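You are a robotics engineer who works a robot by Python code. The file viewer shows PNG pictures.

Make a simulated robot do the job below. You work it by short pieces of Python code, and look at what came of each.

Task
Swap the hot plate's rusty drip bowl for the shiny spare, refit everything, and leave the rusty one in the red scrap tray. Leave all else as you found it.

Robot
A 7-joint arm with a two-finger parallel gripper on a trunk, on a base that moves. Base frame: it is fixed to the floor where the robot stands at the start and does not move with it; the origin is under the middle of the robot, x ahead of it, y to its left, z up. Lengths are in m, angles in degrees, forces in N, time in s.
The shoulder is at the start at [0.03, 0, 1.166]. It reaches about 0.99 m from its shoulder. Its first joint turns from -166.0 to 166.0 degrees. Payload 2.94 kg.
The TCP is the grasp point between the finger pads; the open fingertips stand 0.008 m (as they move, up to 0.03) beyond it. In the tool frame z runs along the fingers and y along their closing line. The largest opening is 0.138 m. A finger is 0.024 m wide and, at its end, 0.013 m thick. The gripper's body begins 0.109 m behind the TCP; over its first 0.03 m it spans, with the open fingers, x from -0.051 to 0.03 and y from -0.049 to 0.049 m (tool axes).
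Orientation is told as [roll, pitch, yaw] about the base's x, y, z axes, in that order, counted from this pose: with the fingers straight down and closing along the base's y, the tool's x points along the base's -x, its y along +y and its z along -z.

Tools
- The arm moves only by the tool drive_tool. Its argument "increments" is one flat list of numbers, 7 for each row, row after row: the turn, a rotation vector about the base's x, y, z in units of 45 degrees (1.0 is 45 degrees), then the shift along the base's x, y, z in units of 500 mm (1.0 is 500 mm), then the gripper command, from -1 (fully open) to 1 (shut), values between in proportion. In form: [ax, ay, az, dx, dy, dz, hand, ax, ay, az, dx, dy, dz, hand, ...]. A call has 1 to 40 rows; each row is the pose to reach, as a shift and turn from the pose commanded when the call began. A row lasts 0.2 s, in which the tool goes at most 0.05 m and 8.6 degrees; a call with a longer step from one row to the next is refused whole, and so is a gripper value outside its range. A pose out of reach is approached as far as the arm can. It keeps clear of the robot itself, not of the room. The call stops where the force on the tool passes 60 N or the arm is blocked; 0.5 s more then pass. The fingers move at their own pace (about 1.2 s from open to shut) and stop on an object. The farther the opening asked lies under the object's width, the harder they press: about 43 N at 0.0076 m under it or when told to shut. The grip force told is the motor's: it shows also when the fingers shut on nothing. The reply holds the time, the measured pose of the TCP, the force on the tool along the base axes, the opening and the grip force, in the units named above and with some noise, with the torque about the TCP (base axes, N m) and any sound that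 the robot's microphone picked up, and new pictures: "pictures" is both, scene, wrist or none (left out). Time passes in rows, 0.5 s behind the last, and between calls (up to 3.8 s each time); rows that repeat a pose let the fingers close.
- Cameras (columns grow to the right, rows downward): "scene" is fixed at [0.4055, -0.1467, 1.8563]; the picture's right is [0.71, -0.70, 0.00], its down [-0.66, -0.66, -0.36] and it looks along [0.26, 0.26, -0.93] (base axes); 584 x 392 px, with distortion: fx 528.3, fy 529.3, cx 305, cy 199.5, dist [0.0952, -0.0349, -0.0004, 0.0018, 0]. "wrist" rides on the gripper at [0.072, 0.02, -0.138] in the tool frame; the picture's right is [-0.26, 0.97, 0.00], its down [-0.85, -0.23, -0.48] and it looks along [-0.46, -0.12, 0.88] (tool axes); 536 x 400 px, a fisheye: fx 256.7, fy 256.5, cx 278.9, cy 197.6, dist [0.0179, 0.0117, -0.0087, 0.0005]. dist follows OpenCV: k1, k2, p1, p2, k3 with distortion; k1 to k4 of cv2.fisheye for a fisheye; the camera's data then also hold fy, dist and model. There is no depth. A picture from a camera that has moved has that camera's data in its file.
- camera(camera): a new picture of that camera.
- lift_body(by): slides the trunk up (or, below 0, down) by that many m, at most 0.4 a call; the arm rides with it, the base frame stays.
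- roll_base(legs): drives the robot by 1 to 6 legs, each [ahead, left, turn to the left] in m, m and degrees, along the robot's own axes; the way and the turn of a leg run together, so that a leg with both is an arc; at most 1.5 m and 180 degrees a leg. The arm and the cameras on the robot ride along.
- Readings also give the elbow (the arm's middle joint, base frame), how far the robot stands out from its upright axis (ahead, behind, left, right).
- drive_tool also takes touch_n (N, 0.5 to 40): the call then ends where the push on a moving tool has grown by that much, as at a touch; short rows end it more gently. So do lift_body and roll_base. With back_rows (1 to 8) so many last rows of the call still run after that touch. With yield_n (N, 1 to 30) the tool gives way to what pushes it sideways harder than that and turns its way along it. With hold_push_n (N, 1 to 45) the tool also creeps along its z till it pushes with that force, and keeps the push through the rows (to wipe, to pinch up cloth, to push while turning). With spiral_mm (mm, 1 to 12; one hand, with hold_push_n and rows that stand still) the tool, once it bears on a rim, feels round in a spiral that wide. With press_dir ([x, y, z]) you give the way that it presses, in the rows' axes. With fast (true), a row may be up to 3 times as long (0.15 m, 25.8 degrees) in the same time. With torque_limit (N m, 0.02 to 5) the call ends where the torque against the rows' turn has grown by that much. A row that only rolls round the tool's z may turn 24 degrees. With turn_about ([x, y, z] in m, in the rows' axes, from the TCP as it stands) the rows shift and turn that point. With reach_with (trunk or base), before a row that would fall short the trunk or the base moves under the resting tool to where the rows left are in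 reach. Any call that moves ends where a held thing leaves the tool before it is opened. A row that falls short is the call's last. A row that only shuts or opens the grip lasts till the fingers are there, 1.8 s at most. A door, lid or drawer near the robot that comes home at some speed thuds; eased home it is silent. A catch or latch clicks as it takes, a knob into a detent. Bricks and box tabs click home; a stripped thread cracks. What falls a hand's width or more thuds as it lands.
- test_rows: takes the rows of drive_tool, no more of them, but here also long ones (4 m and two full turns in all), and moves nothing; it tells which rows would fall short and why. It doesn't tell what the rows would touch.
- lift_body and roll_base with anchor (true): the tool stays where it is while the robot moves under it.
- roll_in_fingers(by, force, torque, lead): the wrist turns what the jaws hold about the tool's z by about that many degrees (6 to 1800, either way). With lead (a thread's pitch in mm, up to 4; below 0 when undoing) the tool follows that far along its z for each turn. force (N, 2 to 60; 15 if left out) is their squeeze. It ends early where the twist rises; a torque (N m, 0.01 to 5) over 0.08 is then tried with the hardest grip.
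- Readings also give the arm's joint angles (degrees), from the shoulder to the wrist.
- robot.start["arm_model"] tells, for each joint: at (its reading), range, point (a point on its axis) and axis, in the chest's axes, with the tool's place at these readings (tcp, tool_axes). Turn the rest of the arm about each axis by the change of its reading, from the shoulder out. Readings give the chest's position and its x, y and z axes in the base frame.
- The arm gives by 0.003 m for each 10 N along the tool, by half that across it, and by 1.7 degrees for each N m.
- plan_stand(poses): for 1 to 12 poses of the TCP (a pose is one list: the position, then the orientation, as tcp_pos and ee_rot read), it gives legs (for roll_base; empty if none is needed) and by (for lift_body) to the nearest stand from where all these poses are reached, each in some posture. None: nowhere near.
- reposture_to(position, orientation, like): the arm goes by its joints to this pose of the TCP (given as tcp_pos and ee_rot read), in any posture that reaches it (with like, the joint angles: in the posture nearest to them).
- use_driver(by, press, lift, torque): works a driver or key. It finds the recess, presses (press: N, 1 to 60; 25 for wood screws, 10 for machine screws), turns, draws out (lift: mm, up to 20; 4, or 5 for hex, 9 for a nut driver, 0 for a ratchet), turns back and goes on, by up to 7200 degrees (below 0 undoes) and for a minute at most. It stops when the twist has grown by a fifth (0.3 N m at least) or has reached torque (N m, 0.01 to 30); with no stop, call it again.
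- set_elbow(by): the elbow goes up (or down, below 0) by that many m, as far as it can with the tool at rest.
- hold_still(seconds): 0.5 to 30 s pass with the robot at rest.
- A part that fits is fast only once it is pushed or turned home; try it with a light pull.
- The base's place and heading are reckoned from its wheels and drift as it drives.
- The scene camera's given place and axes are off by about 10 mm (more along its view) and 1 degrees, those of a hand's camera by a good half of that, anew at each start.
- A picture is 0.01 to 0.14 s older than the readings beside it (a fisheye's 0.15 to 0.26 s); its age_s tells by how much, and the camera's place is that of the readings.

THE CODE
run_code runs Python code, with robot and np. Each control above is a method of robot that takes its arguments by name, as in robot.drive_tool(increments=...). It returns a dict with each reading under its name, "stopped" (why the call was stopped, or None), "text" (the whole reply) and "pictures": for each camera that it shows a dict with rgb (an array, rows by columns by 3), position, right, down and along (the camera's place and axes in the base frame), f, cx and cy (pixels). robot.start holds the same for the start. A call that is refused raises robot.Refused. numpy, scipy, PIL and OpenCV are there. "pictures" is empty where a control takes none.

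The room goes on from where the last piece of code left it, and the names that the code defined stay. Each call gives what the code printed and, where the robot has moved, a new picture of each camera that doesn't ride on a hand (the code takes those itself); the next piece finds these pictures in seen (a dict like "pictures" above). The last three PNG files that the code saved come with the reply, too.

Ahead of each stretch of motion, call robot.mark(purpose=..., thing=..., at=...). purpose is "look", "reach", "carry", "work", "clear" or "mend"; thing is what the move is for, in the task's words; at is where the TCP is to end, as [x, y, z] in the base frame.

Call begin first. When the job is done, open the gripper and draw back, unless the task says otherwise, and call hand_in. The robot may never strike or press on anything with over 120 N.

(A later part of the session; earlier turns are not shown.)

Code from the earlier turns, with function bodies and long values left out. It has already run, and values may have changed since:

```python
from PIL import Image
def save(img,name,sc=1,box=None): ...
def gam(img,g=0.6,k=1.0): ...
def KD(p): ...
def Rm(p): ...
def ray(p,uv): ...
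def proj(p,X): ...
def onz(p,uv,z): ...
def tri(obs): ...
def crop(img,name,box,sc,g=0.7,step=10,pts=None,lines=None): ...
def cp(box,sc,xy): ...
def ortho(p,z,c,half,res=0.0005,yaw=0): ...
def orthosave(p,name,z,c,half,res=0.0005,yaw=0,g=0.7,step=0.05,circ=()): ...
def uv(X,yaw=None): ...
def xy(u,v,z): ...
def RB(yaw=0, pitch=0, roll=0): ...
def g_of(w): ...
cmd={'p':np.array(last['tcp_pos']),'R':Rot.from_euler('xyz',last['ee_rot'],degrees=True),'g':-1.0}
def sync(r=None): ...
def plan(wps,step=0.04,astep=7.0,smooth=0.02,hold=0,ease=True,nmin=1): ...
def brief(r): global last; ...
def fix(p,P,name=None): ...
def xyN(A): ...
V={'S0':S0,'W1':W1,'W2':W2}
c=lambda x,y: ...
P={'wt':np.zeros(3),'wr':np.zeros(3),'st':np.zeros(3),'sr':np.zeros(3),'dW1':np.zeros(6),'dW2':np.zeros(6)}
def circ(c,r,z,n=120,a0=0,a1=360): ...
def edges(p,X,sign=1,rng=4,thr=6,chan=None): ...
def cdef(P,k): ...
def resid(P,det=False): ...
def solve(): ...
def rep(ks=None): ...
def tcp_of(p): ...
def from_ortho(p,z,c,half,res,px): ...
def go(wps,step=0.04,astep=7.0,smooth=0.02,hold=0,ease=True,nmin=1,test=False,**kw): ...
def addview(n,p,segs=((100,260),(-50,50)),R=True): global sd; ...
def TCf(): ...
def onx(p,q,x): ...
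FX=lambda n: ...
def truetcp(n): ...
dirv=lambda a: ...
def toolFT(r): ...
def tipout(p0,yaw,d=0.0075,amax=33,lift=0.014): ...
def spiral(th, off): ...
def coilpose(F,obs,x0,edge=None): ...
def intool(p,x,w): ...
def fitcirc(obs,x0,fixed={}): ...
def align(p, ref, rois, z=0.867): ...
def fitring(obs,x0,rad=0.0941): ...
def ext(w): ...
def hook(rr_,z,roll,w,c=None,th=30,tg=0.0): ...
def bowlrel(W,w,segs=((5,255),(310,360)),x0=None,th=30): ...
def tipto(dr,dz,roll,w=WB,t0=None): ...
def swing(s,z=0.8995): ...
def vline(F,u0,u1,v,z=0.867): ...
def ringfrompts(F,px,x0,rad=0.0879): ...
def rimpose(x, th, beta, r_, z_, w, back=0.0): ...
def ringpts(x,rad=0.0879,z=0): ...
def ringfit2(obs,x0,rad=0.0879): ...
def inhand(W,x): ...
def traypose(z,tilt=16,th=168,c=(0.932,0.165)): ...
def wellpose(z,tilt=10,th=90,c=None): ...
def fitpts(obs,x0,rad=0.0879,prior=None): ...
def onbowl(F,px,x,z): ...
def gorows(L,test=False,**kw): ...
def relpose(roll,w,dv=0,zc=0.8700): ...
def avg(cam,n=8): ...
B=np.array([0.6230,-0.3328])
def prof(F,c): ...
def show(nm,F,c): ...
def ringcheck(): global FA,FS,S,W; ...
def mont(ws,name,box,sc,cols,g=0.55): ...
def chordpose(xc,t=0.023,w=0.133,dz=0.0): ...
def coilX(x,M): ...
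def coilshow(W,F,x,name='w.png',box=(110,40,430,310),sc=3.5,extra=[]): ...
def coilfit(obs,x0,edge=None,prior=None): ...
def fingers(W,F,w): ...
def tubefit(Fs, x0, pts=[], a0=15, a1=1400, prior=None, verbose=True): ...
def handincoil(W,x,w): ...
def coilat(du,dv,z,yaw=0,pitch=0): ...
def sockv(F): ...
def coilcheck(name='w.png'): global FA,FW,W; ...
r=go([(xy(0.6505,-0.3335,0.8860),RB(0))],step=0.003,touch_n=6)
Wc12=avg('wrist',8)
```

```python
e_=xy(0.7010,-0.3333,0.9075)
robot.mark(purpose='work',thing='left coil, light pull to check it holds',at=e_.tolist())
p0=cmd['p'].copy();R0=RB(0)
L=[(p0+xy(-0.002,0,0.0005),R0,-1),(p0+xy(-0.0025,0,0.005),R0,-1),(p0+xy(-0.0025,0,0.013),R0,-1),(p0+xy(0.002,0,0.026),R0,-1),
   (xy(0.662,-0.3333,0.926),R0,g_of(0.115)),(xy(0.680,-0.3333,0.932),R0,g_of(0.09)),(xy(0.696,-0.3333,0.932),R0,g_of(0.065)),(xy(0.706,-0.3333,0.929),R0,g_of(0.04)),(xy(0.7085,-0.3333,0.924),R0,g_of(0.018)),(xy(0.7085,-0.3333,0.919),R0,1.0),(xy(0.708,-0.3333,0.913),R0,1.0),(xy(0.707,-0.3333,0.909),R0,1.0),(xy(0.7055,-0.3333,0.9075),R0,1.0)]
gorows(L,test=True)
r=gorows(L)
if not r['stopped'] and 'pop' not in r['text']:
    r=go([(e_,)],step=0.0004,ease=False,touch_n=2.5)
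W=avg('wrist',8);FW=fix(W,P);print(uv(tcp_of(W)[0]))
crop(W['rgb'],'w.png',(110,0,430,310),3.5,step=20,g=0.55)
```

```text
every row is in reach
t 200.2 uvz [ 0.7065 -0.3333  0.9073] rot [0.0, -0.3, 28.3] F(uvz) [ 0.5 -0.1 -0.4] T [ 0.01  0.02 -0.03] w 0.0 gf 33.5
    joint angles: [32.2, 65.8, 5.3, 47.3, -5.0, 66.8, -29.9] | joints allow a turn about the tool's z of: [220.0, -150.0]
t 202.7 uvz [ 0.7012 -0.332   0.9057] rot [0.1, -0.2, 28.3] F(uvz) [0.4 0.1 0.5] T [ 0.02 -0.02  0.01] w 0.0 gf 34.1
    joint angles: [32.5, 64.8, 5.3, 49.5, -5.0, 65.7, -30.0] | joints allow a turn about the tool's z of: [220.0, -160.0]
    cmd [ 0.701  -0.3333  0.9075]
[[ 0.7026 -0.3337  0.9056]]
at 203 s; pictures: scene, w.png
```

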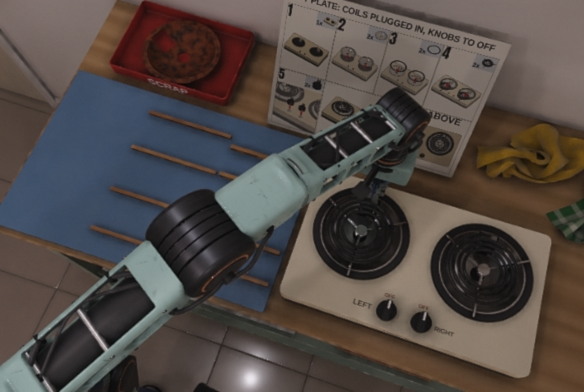

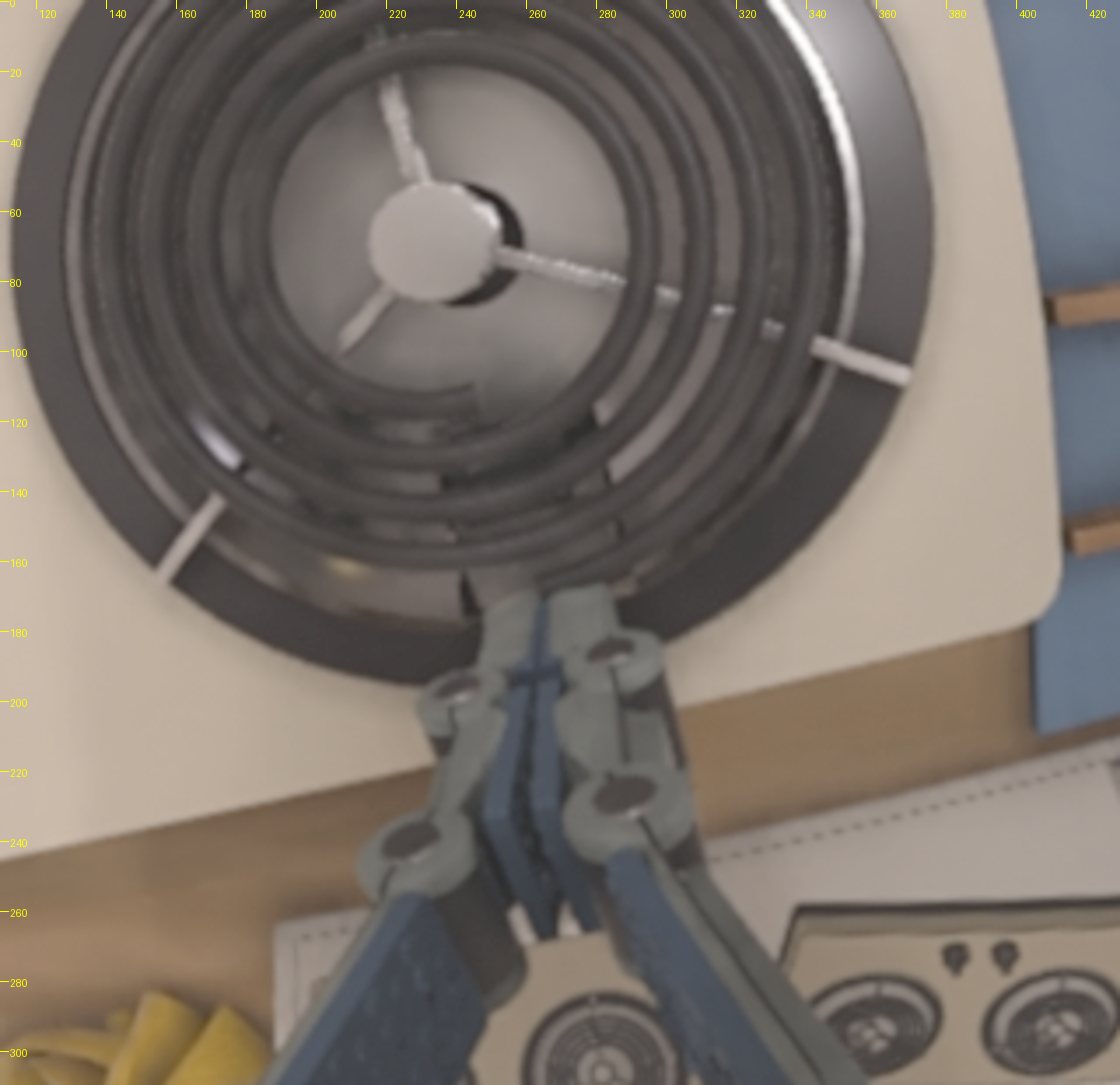

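```python
def hubring(F):
    a=fitcirc([(F,((30,52),(68,105),(260,292),(308,335)),1,5,None)],[0.6227,-0.3338,0.8677,0.0941],{3:0.0941})
    h=fitcirc([(F,((-40,30),(80,160),(200,280)),-1,2,None)],[a[0],a[1],a[2]+0.0147,0.0112],{2:a[2]+0.0147});print('hub - ring',h[:2]-a[:2])
hubring(FW)
r=go([(xy(0.6994,-0.3333,0.9075),)],step=0.0003,ease=False,touch_n=2.5,hold=2)
W=avg('wrist',8);FW=fix(W,P);print(uv(tcp_of(W)[0]));hubring(FW)
```

```text
circle [ 0.6218 -0.3342  0.8694  0.0941] n [37] rms px 0.10773805560829386
circle [ 0.6212 -0.3339  0.8841  0.0107] n [68] rms px 0.47361111812096474
hub - ring [-0.0006  0.0004]
t 204.5 uvz [ 0.7011 -0.333   0.9058] rot [0.1, -0.4, 28.3] F(uvz) [ 1.8 -0.4  0.5] T [ 0.   -0.01  0.01] w 0.0 gf 37.0
    mean force: [1.22, 1.2, 0.01] | joint angles: [32.6, 64.5, 5.3, 50.1, -5.0, 65.3, -30.1] | joints allow a turn about the tool's z of: [220.0, -160.0]
    cmd [ 0.6994 -0.3333  0.9075]
[[ 0.7019 -0.333   0.9058]]
circle [ 0.623  -0.3331  0.8694  0.0941] n [38] rms px 0.09617064761762356
circle [ 0.6224 -0.3324  0.8841  0.0108] n [75] rms px 0.6461884244427888
hub - ring [-0.0006  0.0007]
at 205 s; pictures: scene
```

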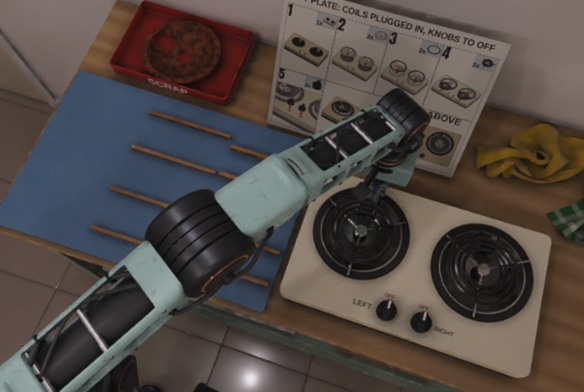

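```python
e_=xy(0.45,-0.12,1.08)
robot.mark(purpose='clear',thing='hot plate',at=e_.tolist())
wp=[(xy(0.708,-0.3333,0.945),),(xy(0.64,-0.28,1.02),None,g_of(0.08)),(e_,RB(0),-1)]
r=gorows([(xy(0.7035,-0.3333,0.9077),cmd['R'],1.0),(xy(0.7065,-0.3333,0.910),cmd['R'],1.0),(xy(0.708,-0.3333,0.919),cmd['R'],1.0)])
go(wp,test=True)
r=go(wp,step=0.04)
S=avg('scene',10);FS=fix(S,P);W=avg('wrist',8);FW=fix(W,P)
fitcirc([(FS,((70,170),(190,290),(310,400)),1,4,None)],[*B,0.869,0.0941],{2:0.869})
crop(S['rgb'],'s.png',(0,0,584,392),2,step=50)
mont([V['S0'],S],'s0.png',(270,160,560,385),3,2,g=0.7)
crop(W['rgb'],'w.png',(0,0,536,400),2,step=50)
```

```text
t 205.6 uvz [ 0.7093 -0.3328  0.9192] rot [-0.1, -0.3, 28.4] F(uvz) [-0.9 -0.1 -0.8] T [-0.   -0.01 -0.02] w 0.0 gf 34.3
    joint angles: [32.0, 65.3, 5.3, 46.2, -5.0, 68.5, -29.9] | joints allow a turn about the tool's z of: [220.0, -150.0]
12 every row is in reach
t 208.4 uvz [ 0.4501 -0.1187  1.0803] rot [-0.2, -0.2, 28.1] F(uvz) [ 0.1  0.  -0.3] T [ 0.02 -0.02 -0.06] w 0.1382 gf 0.1
    joint angles: [30.1, 1.6, 7.8, 123.6, -0.4, 54.5, -23.8] | joints allow a turn about the tool's z of: [190.0, -140.0]
    cmd [ 0.45 -0.12  1.08]
circle [ 0.6235 -0.3335  0.869   0.0939] n [96] rms px 0.097170463951897
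at 208 s; pictures: scene, s.png, s0.png, w.png
```

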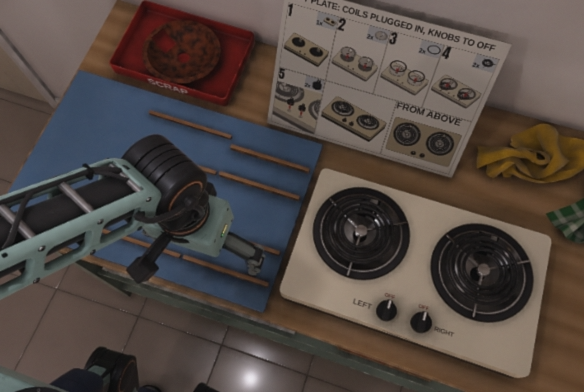

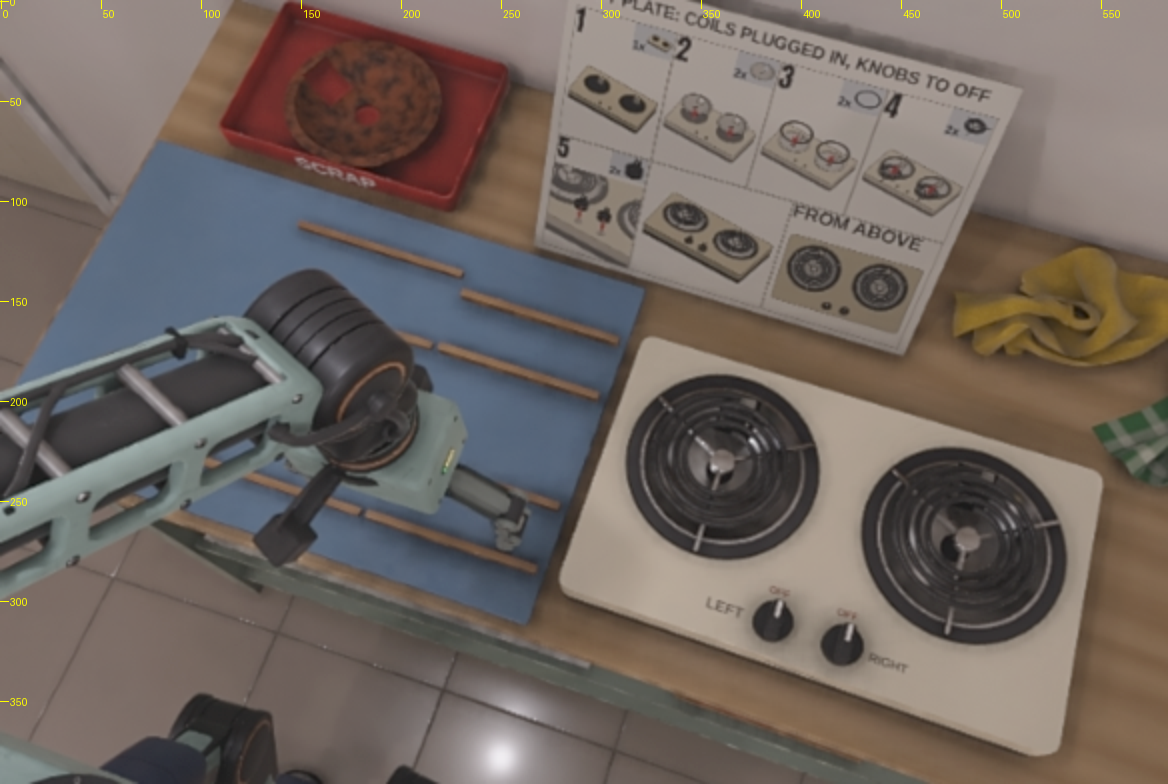

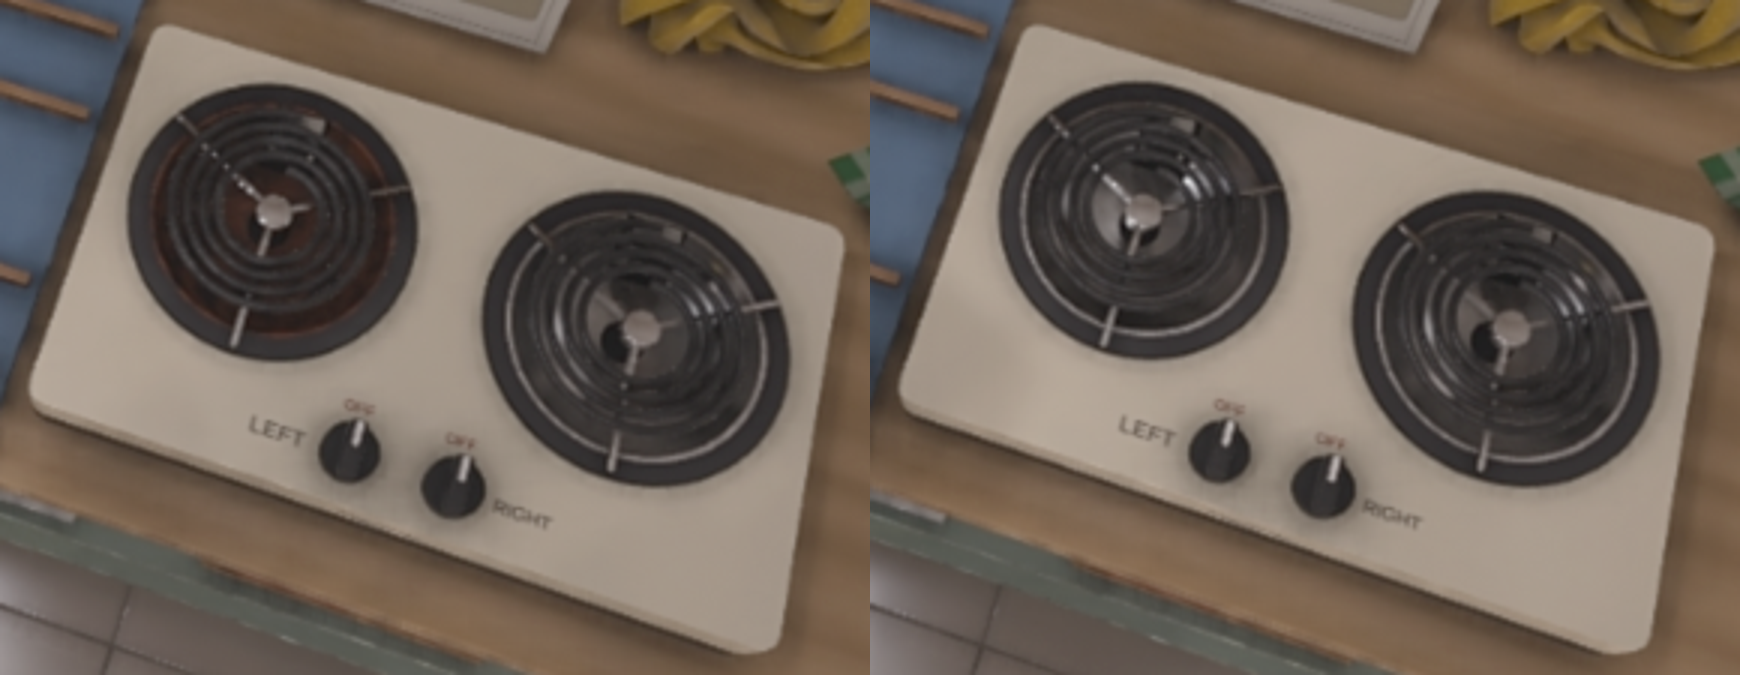

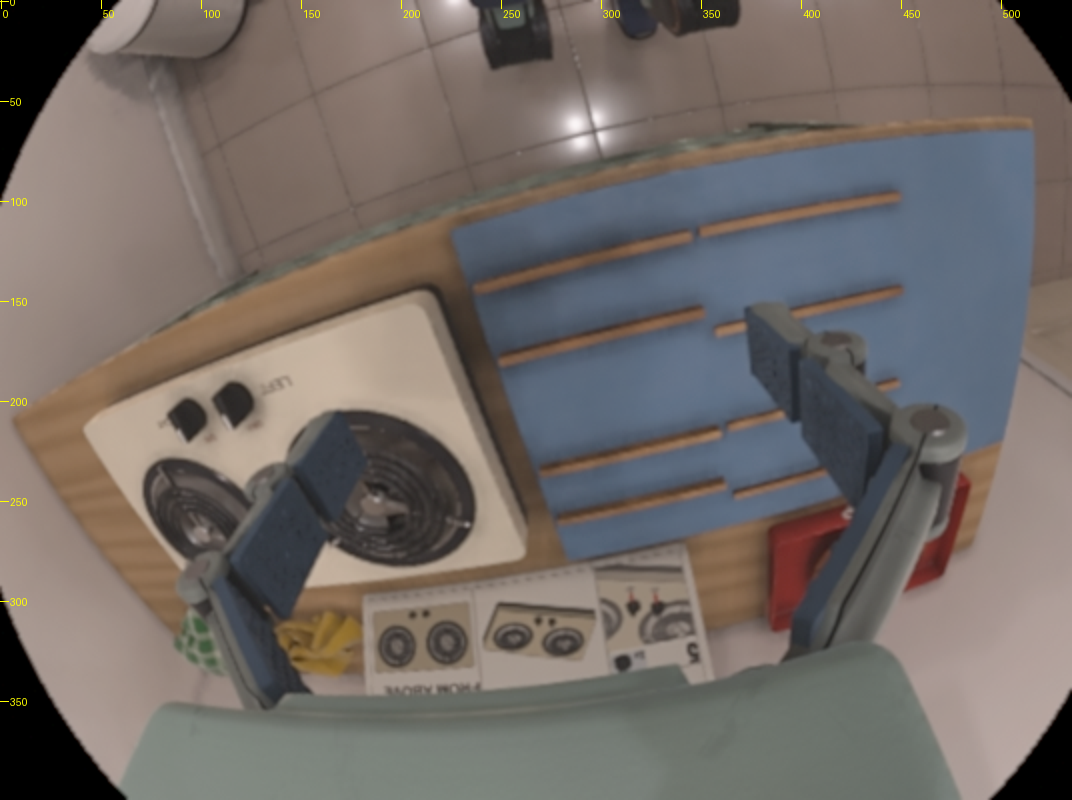

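```python
a=V['S0']['rgb'].astype(float).mean(2);b=S['rgb'].astype(float).mean(2);b*=np.median(a)/np.median(b)
Image.fromarray(np.clip(np.stack([a,b,b],-1)*1.5,0,255).astype(np.uint8)).resize((1168,784),Image.BICUBIC).save('o.png')
```

```text
at 208 s; pictures: o.png
```

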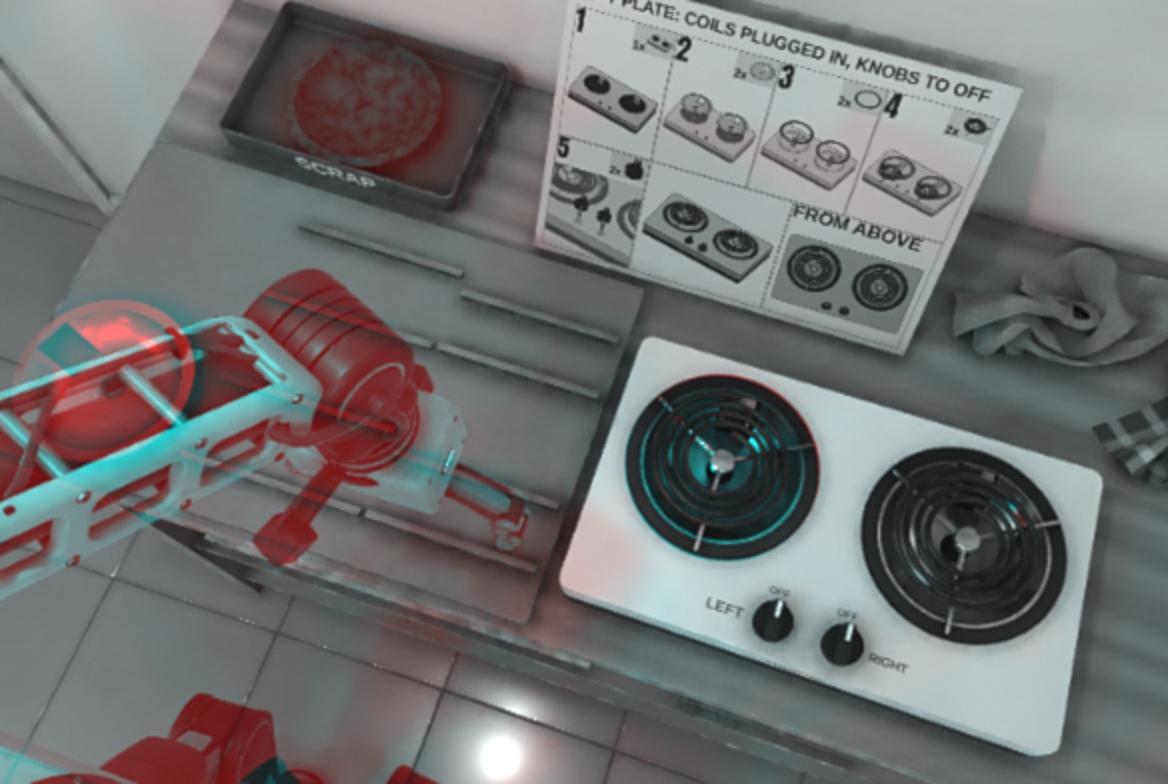

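Request:
hand_in()

```text
Handed in.
```

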